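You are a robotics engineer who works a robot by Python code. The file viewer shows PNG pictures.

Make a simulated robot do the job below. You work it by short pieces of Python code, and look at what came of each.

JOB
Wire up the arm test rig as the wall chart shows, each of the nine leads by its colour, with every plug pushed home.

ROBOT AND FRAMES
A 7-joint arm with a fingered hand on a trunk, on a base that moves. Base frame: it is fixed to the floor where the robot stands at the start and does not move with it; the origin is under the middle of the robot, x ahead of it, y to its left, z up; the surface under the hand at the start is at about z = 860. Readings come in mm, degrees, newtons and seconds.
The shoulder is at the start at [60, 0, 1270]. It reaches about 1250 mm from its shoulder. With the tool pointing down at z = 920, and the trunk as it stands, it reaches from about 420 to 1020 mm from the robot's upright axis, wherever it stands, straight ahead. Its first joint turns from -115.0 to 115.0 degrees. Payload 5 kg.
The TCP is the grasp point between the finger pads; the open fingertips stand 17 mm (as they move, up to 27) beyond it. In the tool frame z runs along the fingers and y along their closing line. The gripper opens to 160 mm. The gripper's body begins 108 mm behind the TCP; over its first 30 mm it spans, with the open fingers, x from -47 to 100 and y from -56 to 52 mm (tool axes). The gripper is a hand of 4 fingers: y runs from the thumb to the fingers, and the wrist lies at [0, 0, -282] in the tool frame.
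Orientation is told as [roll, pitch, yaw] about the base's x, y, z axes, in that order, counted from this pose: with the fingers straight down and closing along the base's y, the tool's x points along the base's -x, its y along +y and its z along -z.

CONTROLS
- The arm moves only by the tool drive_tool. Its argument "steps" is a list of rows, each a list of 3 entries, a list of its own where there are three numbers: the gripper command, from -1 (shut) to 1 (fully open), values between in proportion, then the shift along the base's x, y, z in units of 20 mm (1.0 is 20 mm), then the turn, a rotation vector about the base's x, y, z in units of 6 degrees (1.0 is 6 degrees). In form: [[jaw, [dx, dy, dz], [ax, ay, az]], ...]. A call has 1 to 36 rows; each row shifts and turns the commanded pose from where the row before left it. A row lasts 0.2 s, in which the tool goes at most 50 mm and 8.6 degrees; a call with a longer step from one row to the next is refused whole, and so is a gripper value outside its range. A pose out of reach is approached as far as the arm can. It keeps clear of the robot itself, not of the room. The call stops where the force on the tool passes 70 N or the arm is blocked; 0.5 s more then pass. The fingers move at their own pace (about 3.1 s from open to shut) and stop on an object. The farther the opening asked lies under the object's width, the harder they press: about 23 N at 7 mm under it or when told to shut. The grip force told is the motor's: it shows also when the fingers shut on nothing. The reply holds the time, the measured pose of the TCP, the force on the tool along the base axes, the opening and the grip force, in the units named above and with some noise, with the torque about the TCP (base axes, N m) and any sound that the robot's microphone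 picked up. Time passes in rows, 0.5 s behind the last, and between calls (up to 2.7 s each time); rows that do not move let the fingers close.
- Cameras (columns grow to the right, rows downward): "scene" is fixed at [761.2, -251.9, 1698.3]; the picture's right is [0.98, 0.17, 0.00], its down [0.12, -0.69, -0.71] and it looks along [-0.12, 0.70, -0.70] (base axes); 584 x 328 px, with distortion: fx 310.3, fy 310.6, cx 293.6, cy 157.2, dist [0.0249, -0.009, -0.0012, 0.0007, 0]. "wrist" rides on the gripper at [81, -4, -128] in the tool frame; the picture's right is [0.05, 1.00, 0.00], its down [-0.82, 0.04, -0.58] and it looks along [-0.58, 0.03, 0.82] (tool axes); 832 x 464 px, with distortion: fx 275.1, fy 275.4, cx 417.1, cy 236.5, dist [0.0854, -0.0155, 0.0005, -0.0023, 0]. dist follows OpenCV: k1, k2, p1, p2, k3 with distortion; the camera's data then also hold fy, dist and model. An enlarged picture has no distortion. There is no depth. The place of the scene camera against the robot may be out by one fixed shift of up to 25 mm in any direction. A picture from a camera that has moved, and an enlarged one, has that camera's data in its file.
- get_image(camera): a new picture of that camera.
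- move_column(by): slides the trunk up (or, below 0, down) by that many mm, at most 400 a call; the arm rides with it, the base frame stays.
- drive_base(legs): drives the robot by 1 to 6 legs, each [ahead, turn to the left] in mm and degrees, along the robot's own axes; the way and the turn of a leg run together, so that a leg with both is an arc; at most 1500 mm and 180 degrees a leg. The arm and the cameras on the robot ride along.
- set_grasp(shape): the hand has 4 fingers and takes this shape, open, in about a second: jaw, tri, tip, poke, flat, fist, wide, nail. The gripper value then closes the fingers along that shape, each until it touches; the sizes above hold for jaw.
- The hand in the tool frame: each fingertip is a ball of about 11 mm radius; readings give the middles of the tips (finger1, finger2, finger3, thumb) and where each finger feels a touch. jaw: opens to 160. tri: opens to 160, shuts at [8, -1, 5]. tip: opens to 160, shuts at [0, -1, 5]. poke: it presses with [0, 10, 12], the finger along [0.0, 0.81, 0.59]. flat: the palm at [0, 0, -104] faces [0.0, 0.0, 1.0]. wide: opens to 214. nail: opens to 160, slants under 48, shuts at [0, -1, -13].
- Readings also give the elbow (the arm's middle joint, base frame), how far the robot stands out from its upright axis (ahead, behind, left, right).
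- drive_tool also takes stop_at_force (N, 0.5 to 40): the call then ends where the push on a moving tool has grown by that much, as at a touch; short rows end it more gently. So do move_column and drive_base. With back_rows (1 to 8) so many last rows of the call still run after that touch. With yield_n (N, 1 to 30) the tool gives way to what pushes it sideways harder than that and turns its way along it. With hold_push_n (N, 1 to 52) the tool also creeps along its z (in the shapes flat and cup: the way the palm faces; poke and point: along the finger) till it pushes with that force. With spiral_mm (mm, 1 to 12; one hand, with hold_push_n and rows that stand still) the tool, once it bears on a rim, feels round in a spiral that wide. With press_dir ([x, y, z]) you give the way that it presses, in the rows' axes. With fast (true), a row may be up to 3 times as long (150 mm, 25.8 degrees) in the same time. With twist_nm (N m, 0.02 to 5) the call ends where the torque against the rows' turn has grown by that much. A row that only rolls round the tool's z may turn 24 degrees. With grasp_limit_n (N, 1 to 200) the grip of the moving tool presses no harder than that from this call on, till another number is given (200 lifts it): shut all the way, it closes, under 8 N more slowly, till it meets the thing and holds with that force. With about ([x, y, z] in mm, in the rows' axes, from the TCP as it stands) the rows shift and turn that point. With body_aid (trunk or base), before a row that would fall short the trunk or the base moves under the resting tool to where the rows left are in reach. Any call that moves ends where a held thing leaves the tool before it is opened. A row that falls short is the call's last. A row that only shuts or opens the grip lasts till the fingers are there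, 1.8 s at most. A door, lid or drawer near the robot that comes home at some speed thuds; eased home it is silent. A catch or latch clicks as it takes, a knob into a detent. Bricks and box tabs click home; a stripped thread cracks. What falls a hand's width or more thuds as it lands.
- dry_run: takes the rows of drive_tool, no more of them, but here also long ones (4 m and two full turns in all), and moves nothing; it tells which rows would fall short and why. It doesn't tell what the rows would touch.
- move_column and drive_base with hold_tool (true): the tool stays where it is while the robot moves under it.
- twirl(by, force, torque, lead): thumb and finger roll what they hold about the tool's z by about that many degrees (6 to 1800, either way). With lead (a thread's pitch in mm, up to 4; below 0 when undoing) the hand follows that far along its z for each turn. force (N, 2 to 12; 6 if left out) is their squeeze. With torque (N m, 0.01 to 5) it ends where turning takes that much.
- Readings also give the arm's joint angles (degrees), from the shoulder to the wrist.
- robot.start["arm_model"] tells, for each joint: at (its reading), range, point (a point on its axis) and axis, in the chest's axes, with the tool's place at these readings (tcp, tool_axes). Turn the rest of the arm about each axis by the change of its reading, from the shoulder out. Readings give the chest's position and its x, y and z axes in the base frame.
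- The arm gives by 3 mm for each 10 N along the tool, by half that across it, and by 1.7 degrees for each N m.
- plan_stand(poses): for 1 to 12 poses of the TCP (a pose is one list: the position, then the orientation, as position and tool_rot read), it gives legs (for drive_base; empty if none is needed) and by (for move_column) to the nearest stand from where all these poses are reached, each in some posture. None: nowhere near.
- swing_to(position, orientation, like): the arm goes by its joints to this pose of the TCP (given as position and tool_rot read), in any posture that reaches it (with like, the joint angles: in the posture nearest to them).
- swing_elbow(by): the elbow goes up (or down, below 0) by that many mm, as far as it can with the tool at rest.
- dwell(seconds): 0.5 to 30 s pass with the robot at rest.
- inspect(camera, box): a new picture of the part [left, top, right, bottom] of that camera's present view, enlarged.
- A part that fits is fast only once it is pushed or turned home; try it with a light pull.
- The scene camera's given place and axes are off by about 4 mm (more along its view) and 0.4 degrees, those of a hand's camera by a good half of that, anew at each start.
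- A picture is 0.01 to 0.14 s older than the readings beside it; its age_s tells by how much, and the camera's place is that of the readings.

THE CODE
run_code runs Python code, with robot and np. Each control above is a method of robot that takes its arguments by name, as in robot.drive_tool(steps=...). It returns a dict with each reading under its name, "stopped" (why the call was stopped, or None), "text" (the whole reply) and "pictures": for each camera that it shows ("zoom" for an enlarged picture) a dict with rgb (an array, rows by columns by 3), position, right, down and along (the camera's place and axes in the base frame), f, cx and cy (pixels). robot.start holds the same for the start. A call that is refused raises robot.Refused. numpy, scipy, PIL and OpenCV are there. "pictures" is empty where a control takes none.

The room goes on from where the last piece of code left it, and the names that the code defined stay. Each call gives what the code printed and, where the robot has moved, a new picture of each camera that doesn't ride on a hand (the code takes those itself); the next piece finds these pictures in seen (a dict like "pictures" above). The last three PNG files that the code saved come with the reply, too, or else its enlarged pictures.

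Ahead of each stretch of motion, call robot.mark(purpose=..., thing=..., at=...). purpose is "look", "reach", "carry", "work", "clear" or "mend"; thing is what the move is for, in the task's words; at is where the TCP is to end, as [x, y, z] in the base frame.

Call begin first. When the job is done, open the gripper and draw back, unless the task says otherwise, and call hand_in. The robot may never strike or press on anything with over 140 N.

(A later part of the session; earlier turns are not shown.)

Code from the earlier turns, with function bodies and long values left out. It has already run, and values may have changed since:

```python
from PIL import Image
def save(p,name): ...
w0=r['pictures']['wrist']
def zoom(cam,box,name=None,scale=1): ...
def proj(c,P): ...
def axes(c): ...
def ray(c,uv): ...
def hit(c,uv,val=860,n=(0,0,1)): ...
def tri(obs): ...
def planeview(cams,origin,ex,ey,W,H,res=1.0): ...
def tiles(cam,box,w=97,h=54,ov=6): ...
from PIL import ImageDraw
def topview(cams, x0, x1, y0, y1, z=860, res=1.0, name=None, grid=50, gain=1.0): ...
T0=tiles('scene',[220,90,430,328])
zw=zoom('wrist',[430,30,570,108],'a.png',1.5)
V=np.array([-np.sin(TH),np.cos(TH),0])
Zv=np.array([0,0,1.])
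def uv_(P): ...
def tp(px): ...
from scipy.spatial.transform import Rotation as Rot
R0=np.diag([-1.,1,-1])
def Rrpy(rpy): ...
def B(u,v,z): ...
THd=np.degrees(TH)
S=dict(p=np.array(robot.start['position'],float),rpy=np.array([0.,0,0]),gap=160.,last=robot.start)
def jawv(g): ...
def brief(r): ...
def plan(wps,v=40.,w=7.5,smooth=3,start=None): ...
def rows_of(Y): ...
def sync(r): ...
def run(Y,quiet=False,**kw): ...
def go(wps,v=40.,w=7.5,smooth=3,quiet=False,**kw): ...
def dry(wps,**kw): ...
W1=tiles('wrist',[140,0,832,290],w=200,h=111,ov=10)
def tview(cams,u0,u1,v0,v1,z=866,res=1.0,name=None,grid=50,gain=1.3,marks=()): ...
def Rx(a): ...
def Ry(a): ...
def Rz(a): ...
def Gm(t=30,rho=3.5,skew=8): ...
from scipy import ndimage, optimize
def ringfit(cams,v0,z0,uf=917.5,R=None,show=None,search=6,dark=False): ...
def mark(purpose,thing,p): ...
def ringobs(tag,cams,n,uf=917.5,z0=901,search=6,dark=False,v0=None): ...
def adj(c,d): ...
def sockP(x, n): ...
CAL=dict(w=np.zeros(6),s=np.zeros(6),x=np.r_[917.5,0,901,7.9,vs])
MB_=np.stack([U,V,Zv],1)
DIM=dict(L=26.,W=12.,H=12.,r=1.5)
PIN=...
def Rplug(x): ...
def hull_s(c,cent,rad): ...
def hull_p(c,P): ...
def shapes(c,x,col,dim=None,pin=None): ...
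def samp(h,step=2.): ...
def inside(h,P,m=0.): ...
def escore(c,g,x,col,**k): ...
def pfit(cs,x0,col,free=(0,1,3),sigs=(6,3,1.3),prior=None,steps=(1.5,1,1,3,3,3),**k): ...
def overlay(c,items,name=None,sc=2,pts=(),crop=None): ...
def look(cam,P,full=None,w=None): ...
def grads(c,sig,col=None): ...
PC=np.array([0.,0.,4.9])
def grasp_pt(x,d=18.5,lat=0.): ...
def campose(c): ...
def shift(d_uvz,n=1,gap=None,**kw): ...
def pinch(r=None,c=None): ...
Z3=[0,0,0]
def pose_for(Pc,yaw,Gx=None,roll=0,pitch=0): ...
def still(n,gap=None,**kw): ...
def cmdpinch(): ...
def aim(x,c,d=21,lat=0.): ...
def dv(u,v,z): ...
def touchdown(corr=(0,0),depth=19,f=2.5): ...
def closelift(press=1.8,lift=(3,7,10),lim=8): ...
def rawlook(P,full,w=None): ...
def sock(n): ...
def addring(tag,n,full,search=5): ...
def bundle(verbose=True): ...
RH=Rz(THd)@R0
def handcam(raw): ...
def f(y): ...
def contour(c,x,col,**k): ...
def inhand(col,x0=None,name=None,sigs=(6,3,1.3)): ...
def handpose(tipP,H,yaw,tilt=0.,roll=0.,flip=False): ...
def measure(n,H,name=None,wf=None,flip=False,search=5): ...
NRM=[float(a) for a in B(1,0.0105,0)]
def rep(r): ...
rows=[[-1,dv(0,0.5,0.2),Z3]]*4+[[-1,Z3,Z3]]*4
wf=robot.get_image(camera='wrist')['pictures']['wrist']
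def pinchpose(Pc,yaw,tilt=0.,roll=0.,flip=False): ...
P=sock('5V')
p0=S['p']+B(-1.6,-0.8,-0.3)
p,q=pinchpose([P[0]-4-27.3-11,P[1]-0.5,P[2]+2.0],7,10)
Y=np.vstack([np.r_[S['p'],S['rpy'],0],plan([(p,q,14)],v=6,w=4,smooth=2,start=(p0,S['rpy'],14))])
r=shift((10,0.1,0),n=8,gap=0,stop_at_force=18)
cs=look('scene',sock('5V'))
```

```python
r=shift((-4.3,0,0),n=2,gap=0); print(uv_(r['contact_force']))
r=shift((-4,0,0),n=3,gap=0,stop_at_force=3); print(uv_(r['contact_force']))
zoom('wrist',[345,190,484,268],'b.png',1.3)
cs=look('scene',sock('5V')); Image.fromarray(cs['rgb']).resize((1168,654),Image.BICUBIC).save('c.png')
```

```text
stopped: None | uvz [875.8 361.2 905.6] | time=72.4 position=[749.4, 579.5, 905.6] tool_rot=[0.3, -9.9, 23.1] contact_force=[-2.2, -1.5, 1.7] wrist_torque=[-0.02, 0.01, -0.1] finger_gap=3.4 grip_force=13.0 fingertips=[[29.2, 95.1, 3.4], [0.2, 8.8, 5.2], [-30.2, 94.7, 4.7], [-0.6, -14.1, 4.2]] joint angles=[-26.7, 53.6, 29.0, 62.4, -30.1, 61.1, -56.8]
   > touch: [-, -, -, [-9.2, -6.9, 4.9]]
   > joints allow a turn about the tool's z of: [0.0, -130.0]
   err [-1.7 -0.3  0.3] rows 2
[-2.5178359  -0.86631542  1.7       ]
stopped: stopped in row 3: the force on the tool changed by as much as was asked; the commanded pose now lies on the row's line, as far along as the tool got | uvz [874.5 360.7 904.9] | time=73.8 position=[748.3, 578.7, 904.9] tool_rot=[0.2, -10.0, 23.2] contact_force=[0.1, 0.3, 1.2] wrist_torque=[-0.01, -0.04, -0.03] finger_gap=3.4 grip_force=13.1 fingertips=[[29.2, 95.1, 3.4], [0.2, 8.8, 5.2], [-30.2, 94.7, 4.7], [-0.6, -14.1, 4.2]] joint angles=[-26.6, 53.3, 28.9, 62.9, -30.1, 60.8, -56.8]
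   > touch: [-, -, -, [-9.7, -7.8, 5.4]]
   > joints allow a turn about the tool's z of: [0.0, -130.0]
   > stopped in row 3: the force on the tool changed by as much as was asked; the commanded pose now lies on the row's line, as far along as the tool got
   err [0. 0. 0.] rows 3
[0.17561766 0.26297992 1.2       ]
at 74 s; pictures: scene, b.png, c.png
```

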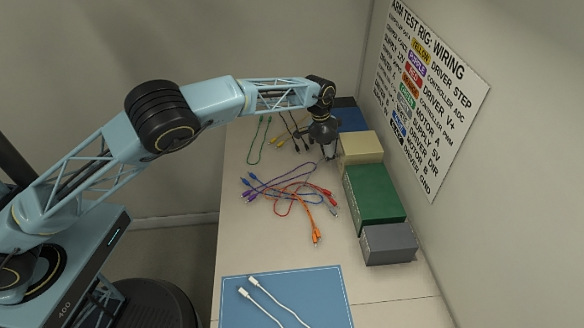

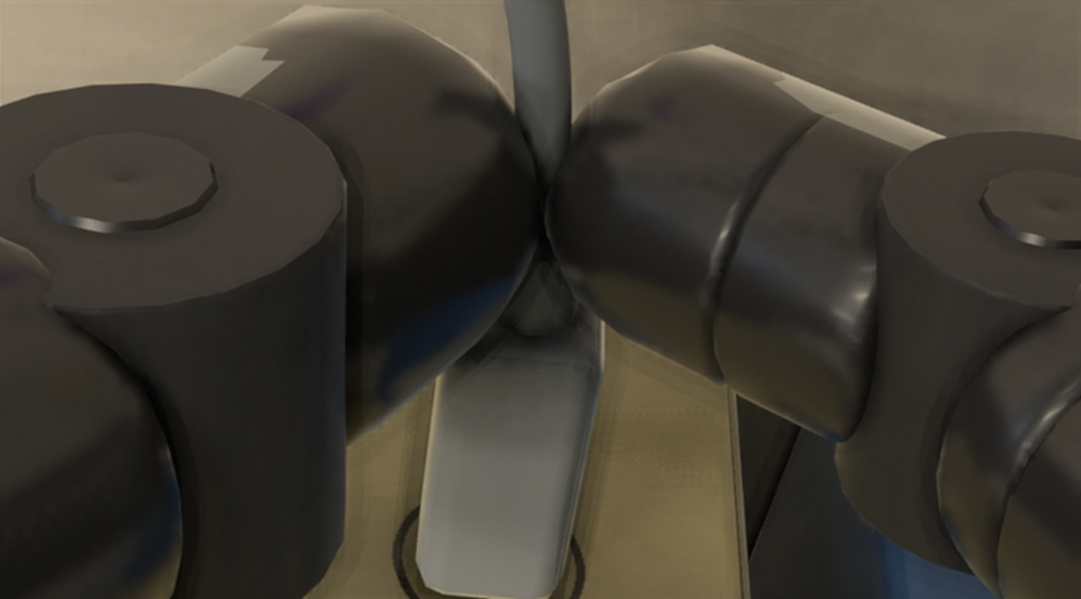

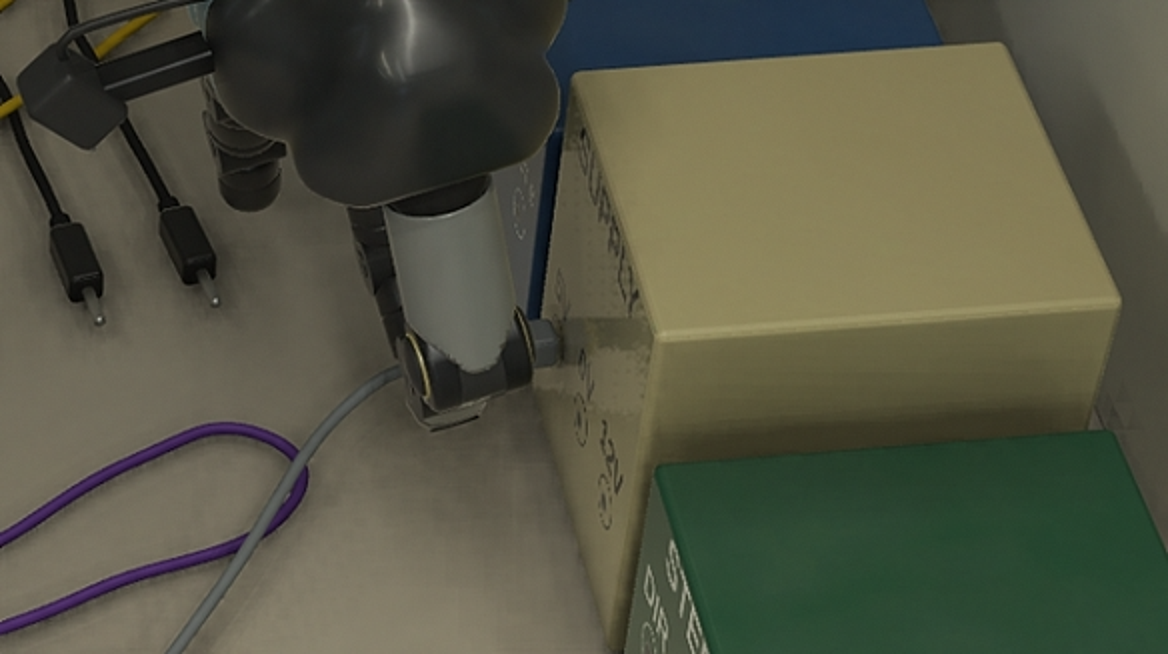

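```python
DONE={'5V':'grey'}
w0c=adj(w0,CAL['w']); print('back wall',uv_(hit(w0c,(476,317),860.2)).round(1),'mat corner',uv_(hit(w0c,(522,224),860.2)).round(1))
# scene calibration from the rings seen in the first tiles
ims=[]
for n in ['DIR','STEP','V+','GND','A','B','MB','MA','5V','12V','OUTB','5VIN']:
    P=sock(n); cams=[dict(adj(t,np.zeros(6)),position=t['position']+B(9.5,5,0)) for t in T0]
    f=ringfit(cams,P[1],P[2],uf=P[0],search=14,dark=n in('5V','12V')); print(n,f['P'].round(1),round(f['R'],2),round(f['score'],1)); ims.append(np.array(f['im'].resize((200,200))))
Image.fromarray(np.vstack([np.hstack(ims[:6]),np.hstack(ims[6:])])).save('a.png')
im=planeview([adj(c_,CAL['w']+CAL['nz']['w1']) for c_ in W1],B(914,700,1000),-V,-Zv,780,150,0.5)
I=Image.fromarray(np.clip(im*1.4,0,255).astype(np.uint8)); D=ImageDraw.Draw(I)
for v in range(-50,700,50): D.line([(700-v)*2,0,(700-v)*2,12],fill=(255,0,0)); D.text(((700-v)*2+2,12),str(v),fill=(255,255,0))
for z in range(860,1000,20): D.line([1540,(1000-z)*2,1560,(1000-z)*2],fill=(255,0,0)); D.text((1515,(1000-z)*2-5),str(z),fill=(255,0,0))
I.save('b.png')
```

```text
back wall [1086.2 -142.   860.2] mat corner [841.8 -36.6 860.2]
DIR [915.3 241.2 897.5] 7.82 13.2
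STEP [915.7 206.6 897.8] 7.8 15.5
V+ [916.  171.8 898.2] 7.77 15.5
GND [916.4 137.3 898.5] 7.83 15.8
A [916.7 102.5 898.9] 7.76 15.2
B [917.1  68.  899.3] 7.8 18.2
MB [917.7   8.9 900. ] 7.77 25.1
MA [918.1 -25.6 900.4] 7.77 29.4
5V [914.  369.7 896. ] 7.74 9.1
12V [914.7 300.3 896.7] 7.82 12.3
OUTB [913.4 429.1 895.3] 7.8 8.8
5VIN [912.6 498.5 894.5] 7.74 9.8
at 74 s; pictures: a.png, b.png
```

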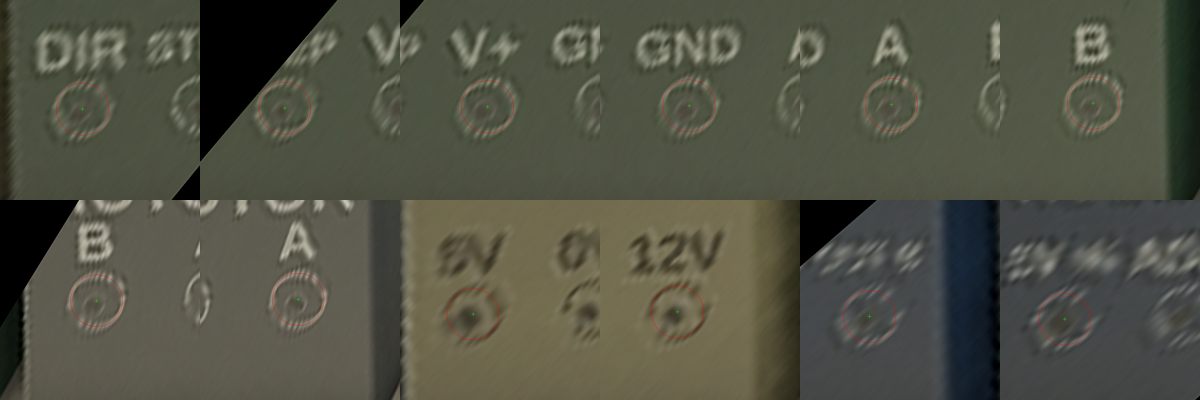

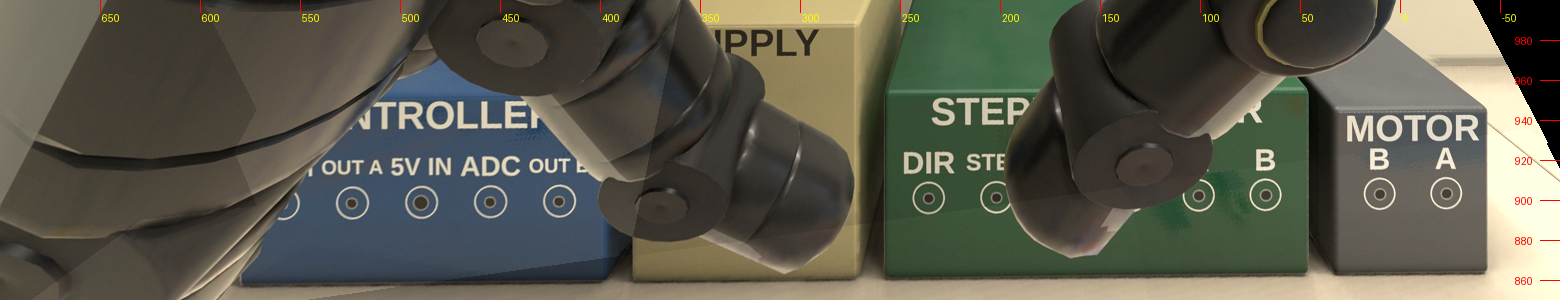

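```python
def best(cams,P):
    b=None
    for c in cams:
        q,Z=proj(c,B(*P)); h,w=c['rgb'].shape[:2]; m=min(q[0],w-q[0],q[1],h-q[1])
        if b is None or m>b[0]: b=(m,c)
    return b[1]
SP=[]
for n in ['DIR','STEP','V+','GND','A','B','MB','MA','5V','12V','OUTB','5VIN']:
    P=sock(n); cams=[dict(t,position=t['position']+B(9.5,5,0),raw=t) for t in T0]
    f=ringfit(cams,P[1],P[2],uf=P[0],search=12,dark=n in('5V','12V')); SP.append((f['c']['raw'],f['px'],P))
W1c=[adj(c_,CAL['w']+CAL['nz']['w1']) for c_ in W1]; zwc=[adj(zw,CAL['w']+CAL['nz']['w0'])]
for col,wc,xw,xs in [('white',zwc,[593,-50,866.2,135,0,0],[583,-58,866.2,135,0,0]),('white',zwc,[566,-77,866.2,135,0,0],[557,-86,866.2,135,0,0]),
                     ('black',W1c,[814,441,866.2,-80,0,0],[803,436,866.2,-80,0,0]),('black',W1c,[776,437,866.2,-85,0,0],[765,432,866.2,-85,0,0]),
                     ('yellow',W1c,[699,472,866.2,-130,0,0],[688,466,866.2,-130,0,0])]:
    cw_=best(wc,xw[:3]); cs_=best(T0,xs[:3])
    a,s1=pfit(cw_,xw,col,sigs=(25,14,6,2),steps=(1,1,1,2,3,3)); b,s2=pfit(cs_,xs,col,sigs=(25,14,6,2),steps=(1,1,1,2,3,3))
    print(col,a[[0,1,3]].round(1),round(s1,2),b[[0,1,3]].round(1),round(s2,2))
    m=lambda x:x[:3]+Rplug(x)@np.array([-13,0,0])
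    SP.append((cs_,proj(cs_,B(*m(b)))[0],m(a)))
def rs(d): return np.concatenate([d[:3]/15,d[3:]/0.5]+[(proj(adj(c,d),B(*P))[0]-px)/1.5 for c,px,P in SP])
o=optimize.least_squares(rs,np.zeros(6),loss='soft_l1'); SCAL=o.x; CAL['s']=SCAL; print(o.x.round(2),(o.fun[6:].reshape(-1,2)*1.5).round(1).tolist())
def scenemap(name,u0=500,u1=930,v0=-130,v1=750,res=0.6,box=(215,90,385,328),**k):
    T=[adj(t,SCAL) for t in tiles('scene',box)]
    tview(T,u0,u1,v0,v1,866,res,name,**k); return T
T=scenemap('b.png')
```

```text
white [595.3 -52.2 135.8] 0.56 [582.7 -59.3 136.2] 0.62
white [569.1 -79.8 136.1] 0.56 [556.3 -87.1 136.4] 0.62
black [815.3 439.3 -78.7] 0.57 [804.5 437.  -78.1] 0.62
black [776.3 434.4 -84.3] 0.39 [766.9 432.1 -79.7] 0.6
yellow [ 701.6  468.6 -133.2] 0.54 [ 689.8  464.5 -129.7] 0.66
[17.55 -0.11 12.02  0.14 -0.29  0.42] [[0.2, 0.2], [0.2, 0.2], [0.1, -0.1], [0.1, 0.1], [0.0, -0.0], [0.0, 0.1], [-0.1, 0.2], [-0.1, 0.2], [0.3, 0.2], [0.4, 0.3], [0.3, -0.3], [0.3, -0.5], [0.1, -0.5], [0.2, -0.4], [-0.9, 0.1], [-2.2, 0.5], [-0.2, -0.2]]
at 74 s; pictures: b.png
```

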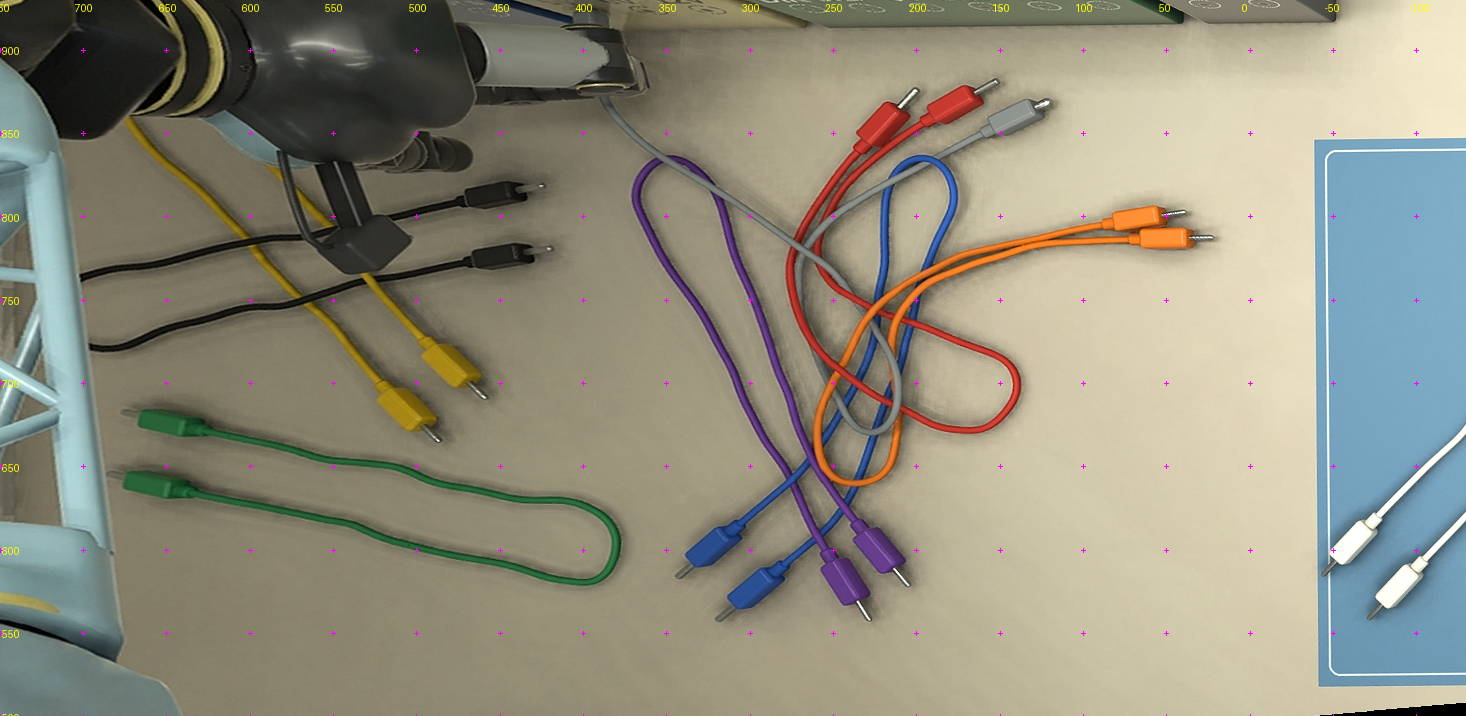

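```python
BOXES={'motor':(-45,32,946),'driver':(45,257,956),'supply':(268,386,989),'controller':(395,582,955),'gripper':(590,686,946)}
WALLV=748
def faceu(v): return CAL['x'][0]+CAL['x'][1]*(v-300)/1000
def spheres(g,idle='up'):
    g=max(g,4)/2; out=[]
    def chain(n,pts,k=3):
        pts=np.array(pts,float)
        for a,b in zip(pts[:-1],pts[1:]):
            for t in np.arange(k)/k: out.append((n,a+(b-a)*t))
        out.append((n,pts[-1]))
    chain('finger',[(0,g+10,6,10.5),(0,g+26,-18,12),(0,g+45,-52,13),(0,45,-100,14)])
    chain('thumb',[(0,-g-12,4,12),(0,-g-25,-17,14),(0,-g-54,-46,16),(0,-42,-100,15)])
    out.append(('nail',np.array([0,-g-15,18.,1.2]))); out.append(('nail',np.array([0,g+12,18.,1])))
    for x in(-30,30):
        if idle in('up','both'): chain('idle',[(x,124,-15,11),(x,108,-40,12),(x,80,-70,13),(x,45,-100,15)])
        if idle in('down','both'): chain('idle',[(x,95,6,11.5),(x,93,-25,12),(x,76,-62,13),(x,45,-100,15)])
    for x in(-8,8): out.append(('thenar',np.array([x,-31,-128,25.])))
    for x in(-25,25):
        for y in(0,30): out.append(('palm',np.array([x,y,-128,23.])))
    out.append(('camera',np.array([85,-4,-134,24.])))
    for z in(-170,-220,-282): out.append(('wrist',np.array([0,0,z,48.])))
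    return [o[0] for o in out],np.array([o[1] for o in out])
def boxd(P,lo,hi): 
    d=np.maximum(np.maximum(lo-P,P-hi),0); return np.linalg.norm(d,axis=1)+np.minimum(np.max(np.maximum(lo-P,P-hi),axis=1),0)
def clear(Y,idle='up',skip=(),thr=6):
    res={}
    for i,y in enumerate(Y):
        nm,sp=spheres(y[6],idle); P=(sp[:,:3]@Rrpy(y[3:6]).T+y[:3])@MB_; rr=sp[:,3]
        Pf=P.copy(); Pf[:,0]-=faceu(P[:,1])
        ob={k:boxd(Pf,np.array([0,a,0]),np.array([130,b,t])) for k,(a,b,t) in BOXES.items()}
        ob['wall']=WALLV-P[:,1]; ob['back']=1080-P[:,0]; ob['bench']=P[:,2]-860.2
        for n in DONE:
            if n in skip: continue
            s=sock(n); ob['plug '+n]=boxd(Pf,np.array([-27.5,s[1]-6,894.2]),np.array([0,s[1]+6,906.2]))
        for k,d in ob.items():
            d=d-rr; j=int(np.argmin(d))
            if k not in res or d[j]<res[k][0]: res[k]=(round(float(d[j]),1),nm[j],i)
    bad={k:v for k,v in res.items() if v[0]<thr}; print('clear:',bad,'of',len(Y)); return bad
def tcp_pinch(u,v,z,yaw,roll=0,tilt=0):
    """hand yaw in the bench frame, unwrapped as given"""
    R=Rz(THd+yaw)@Rx(roll)@Ry(-tilt)@R0
    rpy=Rot.from_matrix(R@R0.T).as_euler('xyz',degrees=True); rpy[2]+=360*np.round((THd+yaw-rpy[2])/360)
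    return B(u,v,z)-R@PC,rpy
def W(u,v,z,yaw,g,vel=None,roll=0,tilt=0):
    p,q=tcp_pinch(u,v,z,yaw,roll,tilt); return (p,q,g) if vel is None else (p,q,g,vel)
def scenefit(T,col,x0,name=None):
    c=best(T,x0[:2]+[866]); x,s=pfit(c,[x0[0],x0[1],866.2,x0[2],0,0],col,sigs=(20,10,5,2),steps=(1,1,1,3,3,3)); print('scene fit',col,x[[0,1,3]].round(1),round(s,2))
    if name: overlay(c,[(x,col)],name,3,crop=(x[:3],500,360))
    return x
def wristfit(col,x0,name='a.png',sigs=(14,7,3,1.3),d=21,lat=0):
    c=look('wrist',np.r_[grasp_pt(x0,10),868]); x,s=pfit(c,np.r_[x0[:2],866.2,x0[3],0,0],col,sigs=sigs)
    pt,Rt=campose(c['raw']); hy=np.degrees(np.arctan2(*(MB_.T@Rt@np.array([-1,0,0]))[[1,0]]))
    off=grasp_pt(x,d,lat)-pinch(c=c)[:2]; dy=(x[3]-hy+90)%180-90
    print('wrist fit',col,x[[0,1,3]].round(1),'score',round(s,2),'off',off.round(2),'dyaw',round(dy,1),'pinch',pinch(c=c).round(1))
    if name: overlay(c,[(x,col)],name,1.2)
    return x,off,dy,c
PIN.update(red=(15,2),black=(15,2),green=(15,2),blue=(15,2))
xk=scenefit(T,'black',[777,434,-80])
g=grasp_pt(xk,21,-1); yw=xk[3]
pc=cmdpinch()
wp=[W(pc[0]-3,pc[1],pc[2],7.6,12,6,tilt=10),W(pc[0]-10,pc[1],pc[2]+26,7.6,17,14,tilt=8),W(805,410,935,-25,17,30),W(g[0]-3,g[1],912,yw+5,17,30),W(g[0],g[1],890,yw,17,12)]
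Y=plan(wp); clear(Y,'both'); dry(wp)
```

```text
scene fit black [778.8 434.9 -79.8] 0.59
clear: {'controller': (-1.8, 'idle', 14), 'plug 5V': (0.9, 'thumb', 0)} of 20
dry: every row is in reach
fingertips at the last pose, as now bent (base frame): [[699.0, 711.0, 892.0], [634.0, 647.0, 891.0], [725.0, 656.0, 891.0], [614.0, 637.0, 892.0]]
at 74 s; pictures: scene
```

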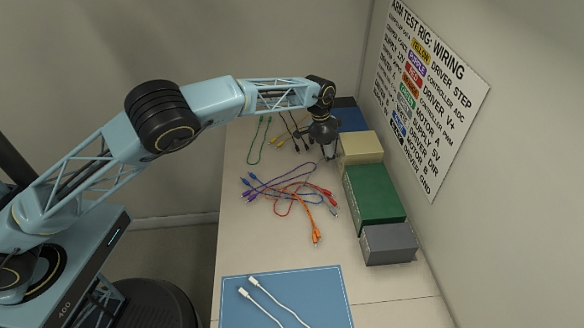

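```python
g=grasp_pt(xk,21,-2.2); yw=xk[3]-4
wp=[W(pc[0]-3,pc[1],pc[2],7.6,12,6,tilt=10),W(pc[0]-10,pc[1],pc[2]+26,7.6,19,14,tilt=8),W(790,410,935,-22,19,30),W(g[0]-9,g[1],912,yw+8,19,30),W(g[0],g[1],890,yw,19,12)]
Y=plan(wp); clear(Y,'both')
mark('clear','grey lead, first plug',wp[1][0]); 
mark('reach','black lead, first plug',W(g[0],g[1],874.5,yw,0)[0])
r=run(Y,grasp_limit_n=8)
xk,off,dy,c=wristfit('black',xk,lat=-2.2)
wf=robot.get_image(camera='wrist')['pictures']['wrist']; save(wf,'w.png')
cs=look('scene',sock('5V')); Image.fromarray(cs['rgb']).resize((1168,654),Image.BICUBIC).save('c.png')
```

```text
clear: {'controller': (2.7, 'idle', 19), 'plug 5V': (0.9, 'thumb', 0)} of 20
stopped: None | uvz [773.1 456.4 895.1] | time=78.2 position=[625.3, 644.2, 895.1] tool_rot=[0.0, -0.2, -68.3] contact_force=[0.9, 0.4, 0.2] wrist_torque=[0.02, 0.0, 0.01] finger_gap=18.8 grip_force=0.1 fingertips=[[29.8, 124.9, -15.6], [-0.3, 20.2, 5.9], [-30.2, 124.3, -15.2], [-0.4, -21.7, 4.1]] joint angles=[-27.2, 59.1, 47.1, 62.0, -41.0, 74.1, 47.9]
   > joints allow a turn about the tool's z of: [0.0, -230.0]
   err [-0.2  1.2  0.2] rows 19
wrist fit black [780.  438.7 -80. ] score 0.31 off [1.8  2.61] dyaw 3.7 pinch [772.4 456.4 891.3]
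at 78 s; pictures: scene, a.png, w.png, c.png
```

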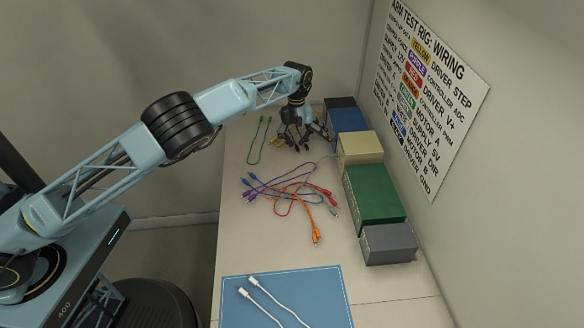

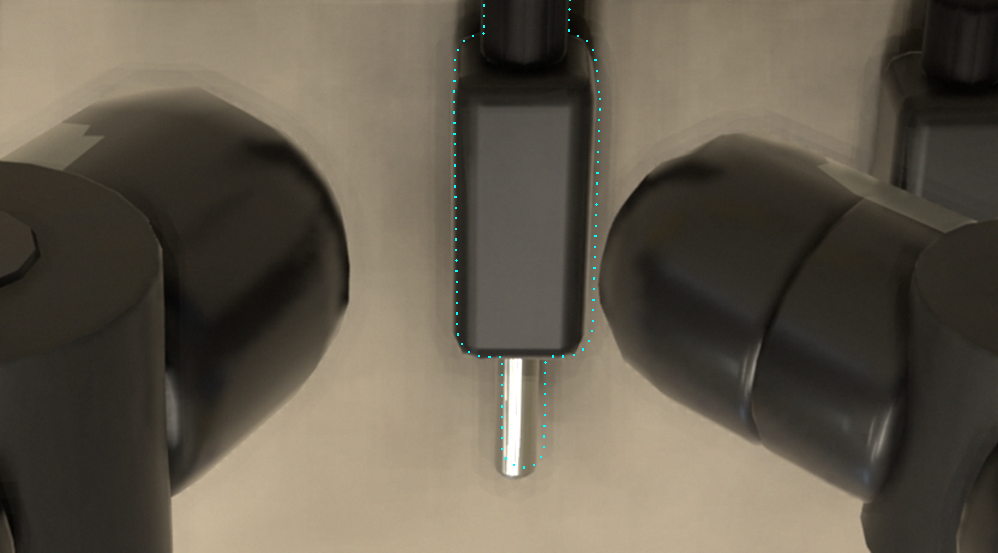

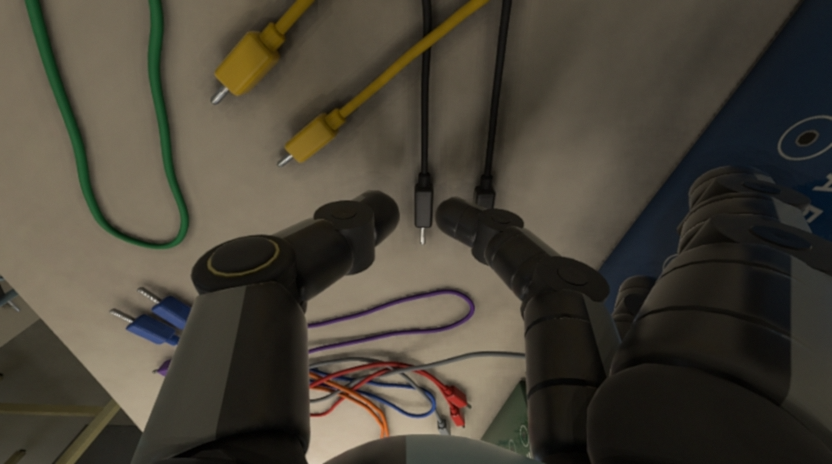

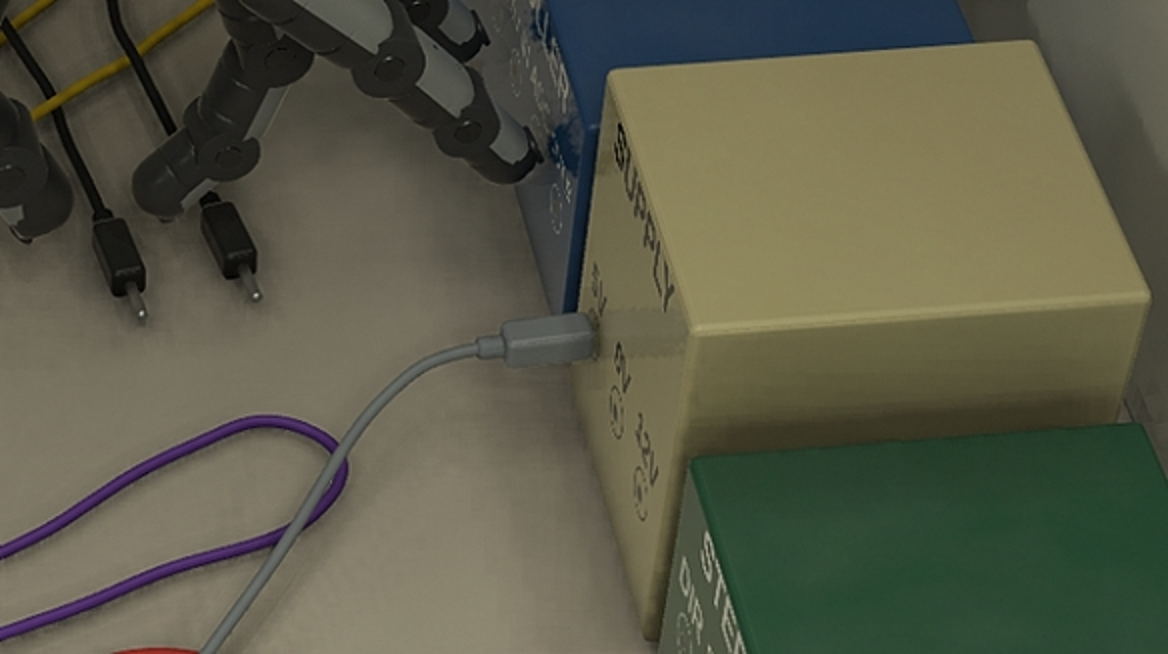

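```python
DIMS={k:dict(DIM) for k in PIN}
_shapes=shapes
def shapes(c,x,col,dim=None,pin=None): return _shapes(c,x,col,dim or DIMS[col],pin)
def dimfit(c,x,col,name=None):
    d=DIMS[col]; y0=np.r_[x[[0,1,3]],d['L'],d['W'],d['r'],PIN[col]]
    for sg in (4,2,1.2,1.2):
        g=grads(c,sg)
        def f(y): return -escore(c,g,[y[0],y[1],860.2+y[4]/2,y[2],0,0],col,dim=dict(L=y[3],W=y[4],H=y[4],r=y[5]),pin=(y[6],y[7]))+0.01*(y[5]-2.3)**2
        o=optimize.minimize(f,y0,method='Nelder-Mead',options=dict(maxfev=900,initial_simplex=y0+np.vstack([np.zeros(8),-np.eye(8)*.5]))); y0=o.x
    print('dims',col,y0.round(2),round(o.fun,2)); return y0
c=look('wrist',np.r_[grasp_pt(xk,14),866],w=170)
y0=dimfit(c,xk+[-.4,0,0,0,0,0],'black')
for k in('black','red','green','blue'): DIMS[k]=dict(L=y0[3],W=y0[4],H=y0[4],r=y0[5]); PIN[k]=(y0[6],y0[7])
xk=np.r_[y0[:2],860.2+y0[4]/2,y0[2],0,0]
overlay(c,[(xk,'black')],'a.png',1.8)
```

```text
dims black [779.55 438.31 -80.4   27.    11.35   2.41  16.28   1.43] -0.52
at 78 s; pictures: a.png
```

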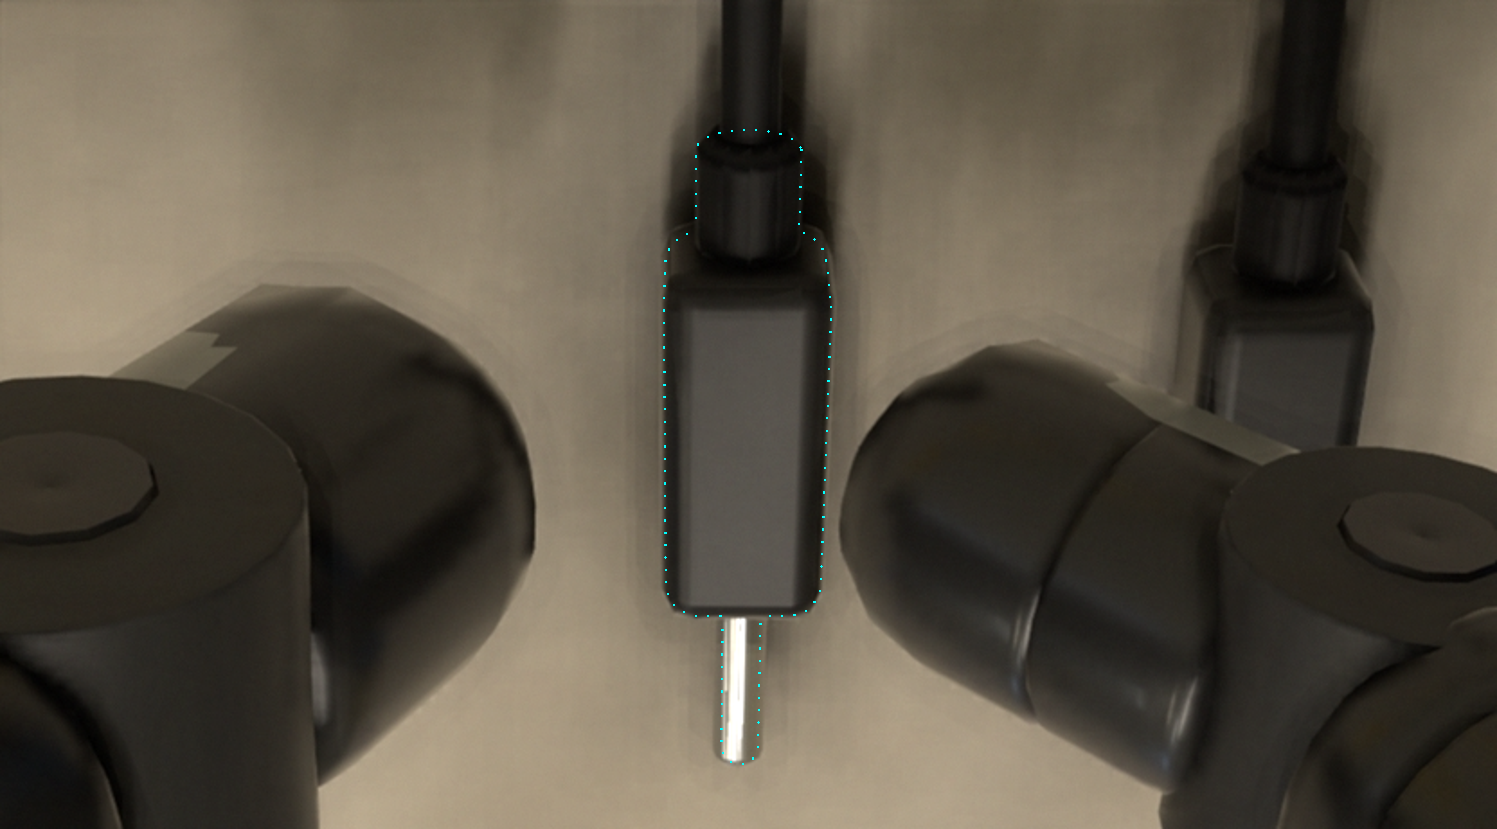

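```python
for k in PIN: DIMS[k]=dict(DIM)
DIMS['black']['W']=DIMS['black']['H']=11.5
for k in('black','red','green','blue'): PIN[k]=(16.,1.9)
def touchdown(corr=(0,0),dyaw=0.,f=2.5,g=None):
    g=S['gap'] if g is None else g
    z=pinch()[2]; q=S['rpy']+[0,0,dyaw]
    h=max(4,z-884)
    Y=plan([(S['p']+B(corr[0],corr[1],-h),q,g,5),(S['p']+B(corr[0],corr[1],871.5-z),q,g,3.5)],smooth=1)
    return run(Y,stop_at_force=f)
def pick(col,x,off,dyaw=0.,d=21,lat=0.,tol=2.6,name='a.png',g=None):
    r=touchdown(off,dyaw,g=g)
    x,o2,dy,c=wristfit(col,x,name,sigs=(5,2.5,1.3),d=d,lat=0)
    e=Rz(-x[3])[:2,:2]@o2; z=pinch()[2]; print('at the bench: plug ahead %.1f, to the left %.1f, pinch z %.1f'%(e[0],e[1],z))
    if z>876.3 or abs(e[1]+lat)>tol or abs(e[0])>2.8 or not r['stopped']: print('NOT CLOSED'); return None
    r=closelift()
    if r['stopped']: return None
    return inhand(col,name='b.png')
off=grasp_pt(xk,21,-2.2)-pinch(c=c)[:2]; print(off)
H=pick('black',xk,off,lat=-2.2)
```

```text
[1.53158572 2.24025708]
stopped: None | uvz [773.5 456.6 878.9] | time=79.5 position=[625.6, 644.5, 878.9] tool_rot=[0.1, -0.2, -68.3] contact_force=[-0.8, 0.0, 1.1] wrist_torque=[-0.03, 0.05, 0.0] finger_gap=19.1 grip_force=0.0 fingertips=[[29.8, 124.9, -15.6], [-0.3, 20.2, 5.9], [-30.2, 124.3, -15.2], [-0.4, -21.7, 4.1]] joint angles=[-26.9, 60.3, 47.8, 62.5, -42.4, 73.3, 48.6]
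   > touch: [-, [0.5, 31.5, 7.2], -, [4.0, -24.5, 19.0]]
   > joints allow a turn about the tool's z of: [0.0, -230.0]
   err [-0.8 -1.   2.7] rows 5
wrist fit black [779.6 439.8 -80.2] score 0.44 off [3.04 1.92] dyaw 3.4 pinch [773.  458.5 874.3]
at the bench: plug ahead -1.4, to the left 3.3, pinch z 874.0
NOT CLOSED
at 80 s; pictures: scene, a.png
```

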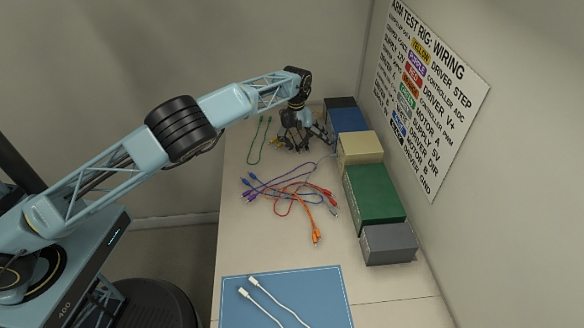

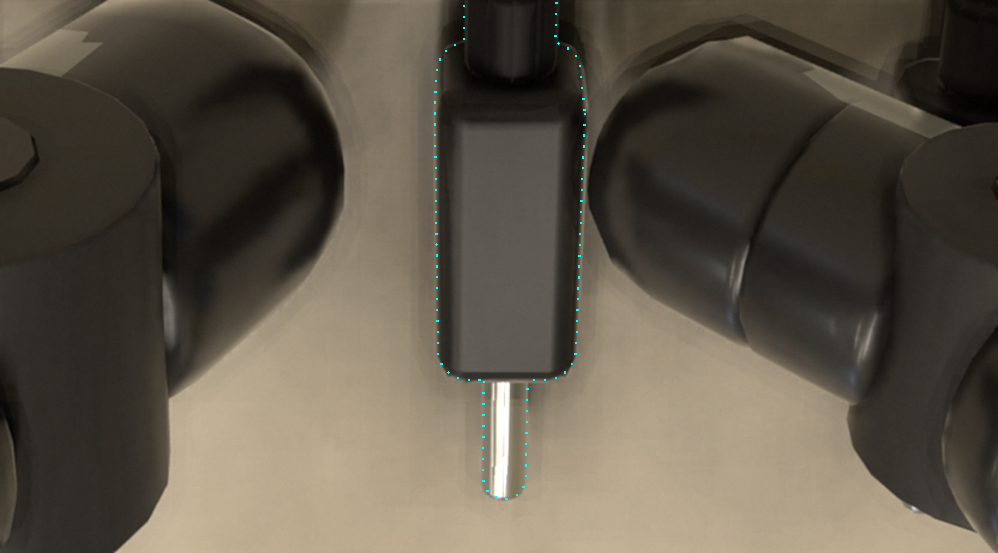

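```python
def closelift(press=1.8,lift=(3,7,10),lim=8,side=(0,0)):
    g=S['gap']
    rows=[[jawv(g-2*np.hypot(*side)),dv(side[0],side[1],-press),Z3],[jawv(g-2*np.hypot(*side)),Z3,Z3],[-1,Z3,Z3],[-1,Z3,Z3]]+[[-1,dv(0,0,h),Z3] for h in lift]
    r=robot.drive_tool(steps=rows,grasp_limit_n=lim); S['last']=r; S['gap']=0.; sync(r); brief(r); return r
r=closelift(press=1.0,side=(1.6,1.0))
H=inhand('black',name='b.png')
```

```text
stopped: None | uvz [776.6 457.6 895.9] | time=81.5 position=[628.3, 646.3, 895.9] tool_rot=[0.1, -0.2, -68.3] contact_force=[0.6, 0.0, -0.4] wrist_torque=[0.02, -0.03, 0.01] finger_gap=13.3 grip_force=8.2 fingertips=[[29.5, 94.2, 3.3], [-0.6, 13.4, 4.9], [-29.5, 97.4, 4.2], [-0.8, -17.8, 2.9]] joint angles=[-27.2, 59.6, 47.8, 61.1, -41.7, 74.8, 47.9]
   > touch: [-, [0.4, 5.2, 5.1], -, [-0.3, -6.4, 6.6]]
   > joints allow a turn about the tool's z of: [0.0, -230.0]
in hand: d 23.1 lat -0.67 yaw 1.0 pitch -4.5 score 0.44
at 81 s; pictures: scene, b.png
```

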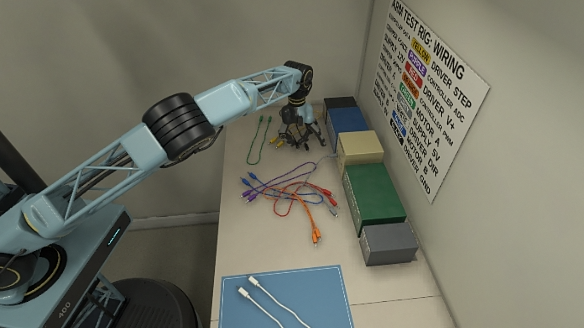

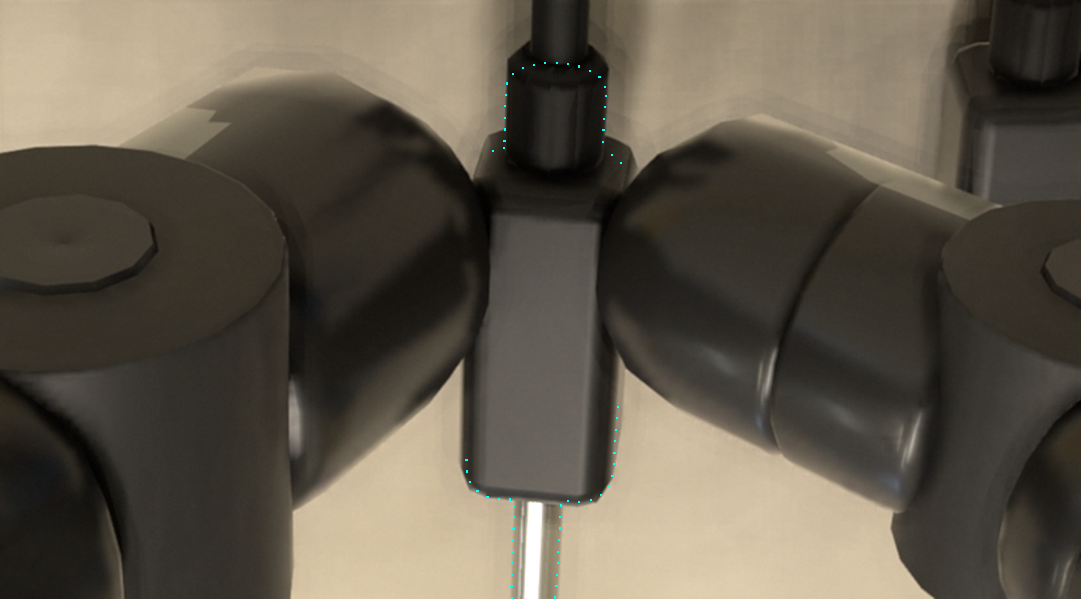

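```python
HBOX=[335,180,495,269]
DIMS['black']=dict(DIM)
def inhand(col,x0=None,name=None,sigs=(7,3.5,1.3),quiet=False):
    raw=zoom('wrist',HBOX); h=handcam(raw); h['mask']=[]
    ft=S['last']['fingertips']
    for P,rr in ((ft[1],12.6),(ft[3],15.0)):
        q,Z=proj(h,RH@np.array([0,P[1],P[2]+.5])); h['mask'].append((q,rr*h['f']/Z))
    y=np.array([21,0,0,0,-12.7]) if x0 is None else np.array(x0,float)
    def full(y):
        R=Rz(y[2])@Ry(-y[3]); return np.r_[np.array([0,y[1],y[4]+6])+R@np.array([y[0],0,-6.]),y[2],y[3],0]
    bst=None
    for dd in (-1.5,0,1.5):
        yy=y.copy(); yy[0]+=dd
        for sg in sigs:
            g=grads(h,sg)
            o=optimize.minimize(lambda t:-escore(h,g,full(t),col)+0.004*((t[3]/2.5)**2+((t[4]+12.7)/0.8)**2),yy,method='Nelder-Mead',options=dict(xatol=.02,fatol=1e-4,initial_simplex=yy+np.vstack([np.zeros(5),np.diag([1.2,1,3,3,1])*sg/6]))); yy=o.x
        if bst is None or o.fun<bst[0]: bst=(o.fun,yy)
    y=bst[1]; x=full(y); tip=x[:3]+Rplug(x)@np.array([PIN[col][0],0,0])
    print('in hand: d %.1f lat %.2f yaw %.1f pitch %.1f z %.1f score %.2f'%(*y,-bst[0]),'tip',tip.round(1))
    if name: overlay(h,[(x,col)],name,1.4)
    return dict(y=y,x=x,col=col,raw=raw,tip=tip)
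H=inhand('black',name='b.png')
```

```text
in hand: d 21.0 lat -0.65 yaw 0.9 pitch 0.6 z -12.8 score 0.50 tip [ 37.   -0.1 -12.4]
at 81 s; pictures: b.png
```

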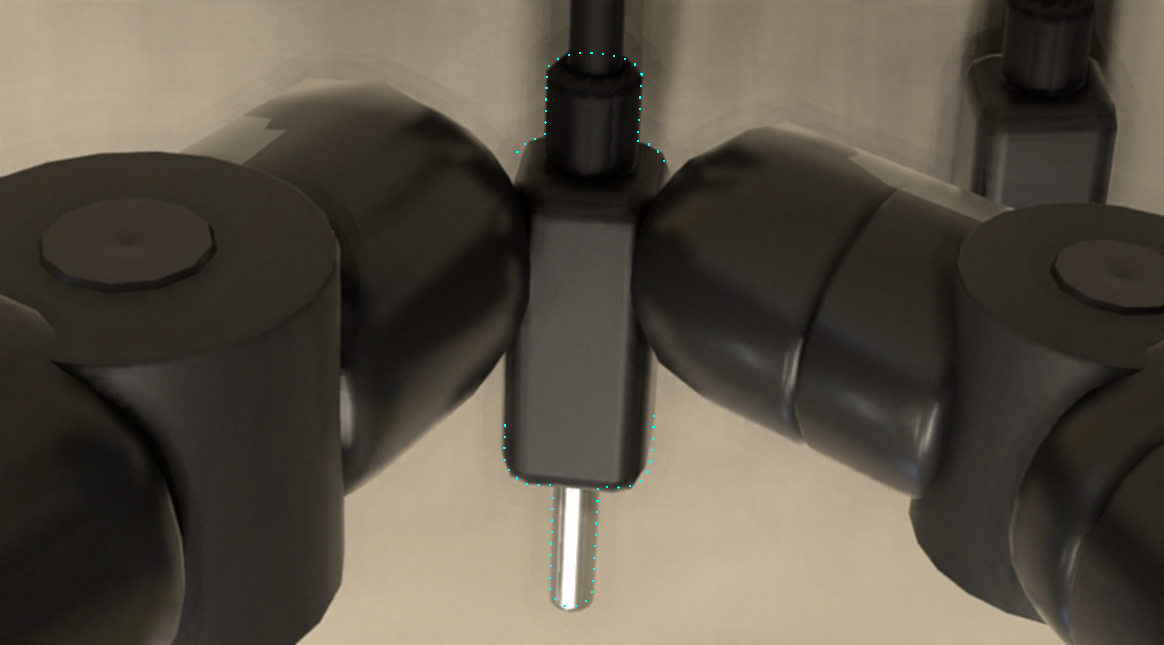

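```python
def tipW(n,H,back,yaw,tilt=0,roll=0,flip=False,dv_=0,dz=0,vel=None):
    p,q=handpose(sock(n)+[-back,dv_,dz],H,yaw,tilt,roll,flip); return (p,q,0) if vel is None else (p,q,0,vel)
n='0V'; SIG,TI,RO=8.5,2,5
pc=pinch()
S['rpy']=S['rpy'].copy()
wp=[W(pc[0]-3,pc[1]-12,918,-78,0,22),W(775,350,935,-22,0,30),tipW(n,H,38,SIG,TI,RO,dv_=-4,dz=16,vel=25),tipW(n,H,20,SIG,TI,RO,dv_=-2,dz=1,vel=16),tipW(n,H,9,SIG,TI,RO,dv_=-1.4,vel=8)]
Y=plan(wp); clear(Y,'down')
print('at depth 7:'); w_=tipW(n,H,-7,SIG,TI,RO,dv_=4); clear([np.r_[w_[0],w_[1],7]],'down',thr=8)
mark('carry','black lead, first plug to SUPPLY 0V',wp[-1][0])
r=run(Y,grasp_limit_n=13)
H=inhand('black',H['y'],name='b.png')
wf=robot.get_image(camera='wrist')['pictures']['wrist']; save(wf,'w.png')
M=measure(n,H,'a.png',wf)
```

```text
clear: {} of 19
at depth 7:
clear: {'driver': (7.5, 'thumb', 0), 'supply': (-1.6, 'idle', 0), 'controller': (1.7, 'idle', 0), 'plug 5V': (5.1, 'finger', 0)} of 1
stopped: stopped in row 15: the held thing left the tool; the commanded pose is now the measured one | uvz [827.4 324.4 929.6] | time=84.8 position=[712.5, 531.2, 929.6] tool_rot=[3.8, -1.5, 18.4] contact_force=[-0.5, 0.5, -0.4] wrist_torque=[0.03, 0.0, 0.02] finger_gap=0.0 grip_force=4.8 fingertips=[[29.7, 122.4, -13.7], [-0.8, 9.0, 7.2], [-30.5, 123.0, -13.0], [-0.4, -13.2, 3.6]] joint angles=[-8.4, 61.7, 65.0, 67.7, -52.5, 76.8, -42.1]
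   > joints allow a turn about the tool's z of: [230.0, -130.0]
   > stopped in row 15: the held thing left the tool; the commanded pose is now the measured one
   err [0. 0. 0.] rows 18
in hand: d 22.9 lat -0.58 yaw 7.1 pitch -4.8 z -13.0 score 0.14 tip [ 38.    4.2 -16.3]
m27 0V [914.33 326.13 900.32] R 7.629 score 46.3
tip [866.07 330.53 914.75] | by ring [ 49.64  -4.24 -15.65] by height [ 48.37  -4.39 -14.52] by plane [ 48.27  -4.4  -14.43] | axis yaw 9.9 pitch -2.8 | tcp cam [828.  323.2 929.7] read [827.4 324.4 929.6] cmd [827.4 324.4 929.6]
at 85 s; pictures: scene, b.png, w.png, a.png
```

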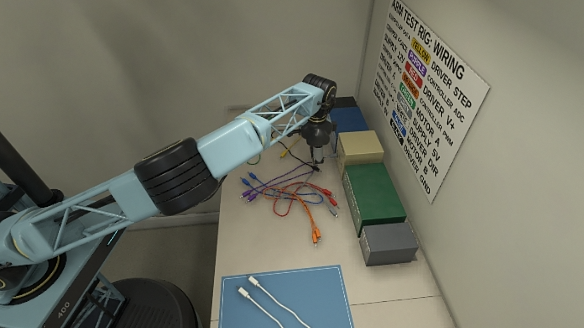

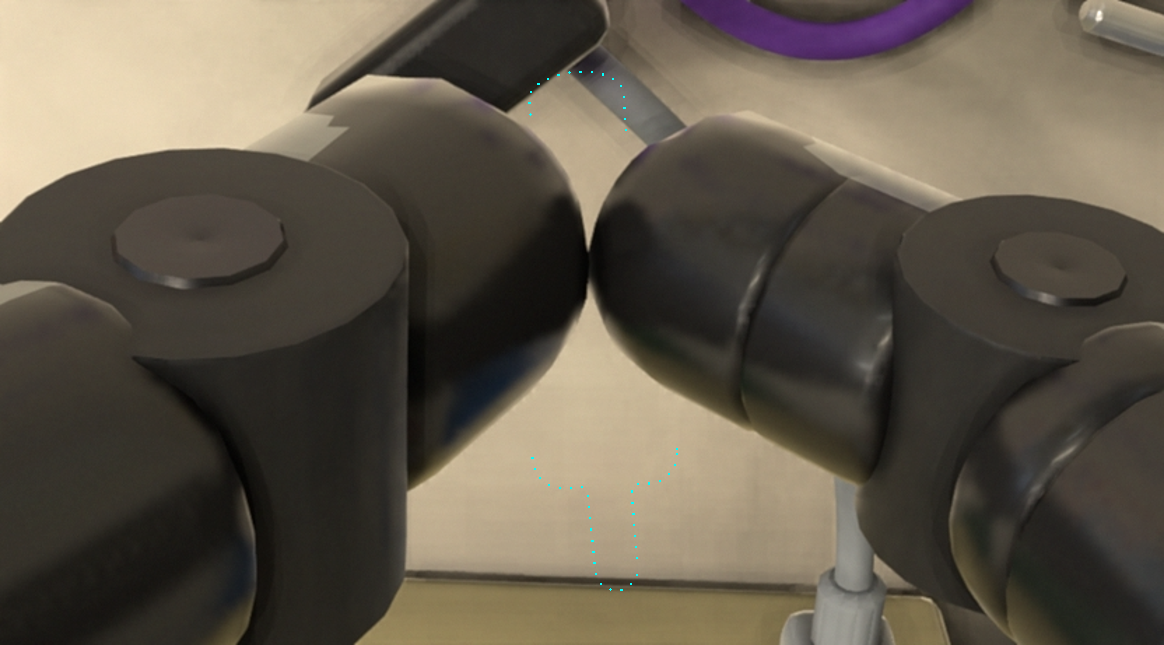

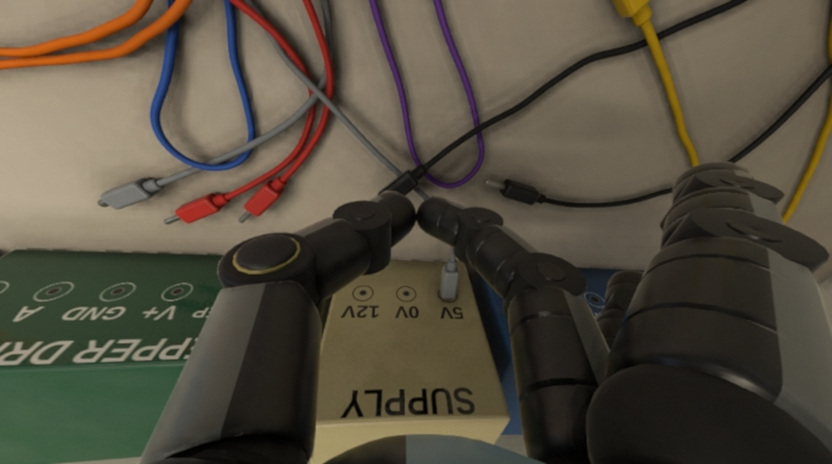

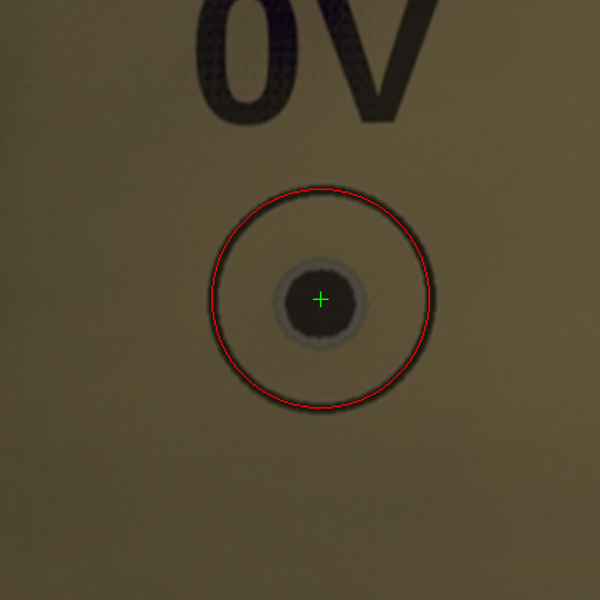

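```python
T=scenemap('a.png',u0=520,u1=930,v0=0,v1=750,res=0.5)
Wt=[adj(t,CAL['w']) for t in tiles('wrist',[60,0,832,260],w=200,h=111,ov=10)]
tview(Wt,700,920,80,600,866,0.35,'b.png')
print(S['last']['elbow'])
```

```text
[496.4, 106.4, 1259.8]
at 85 s; pictures: a.png, b.png
```

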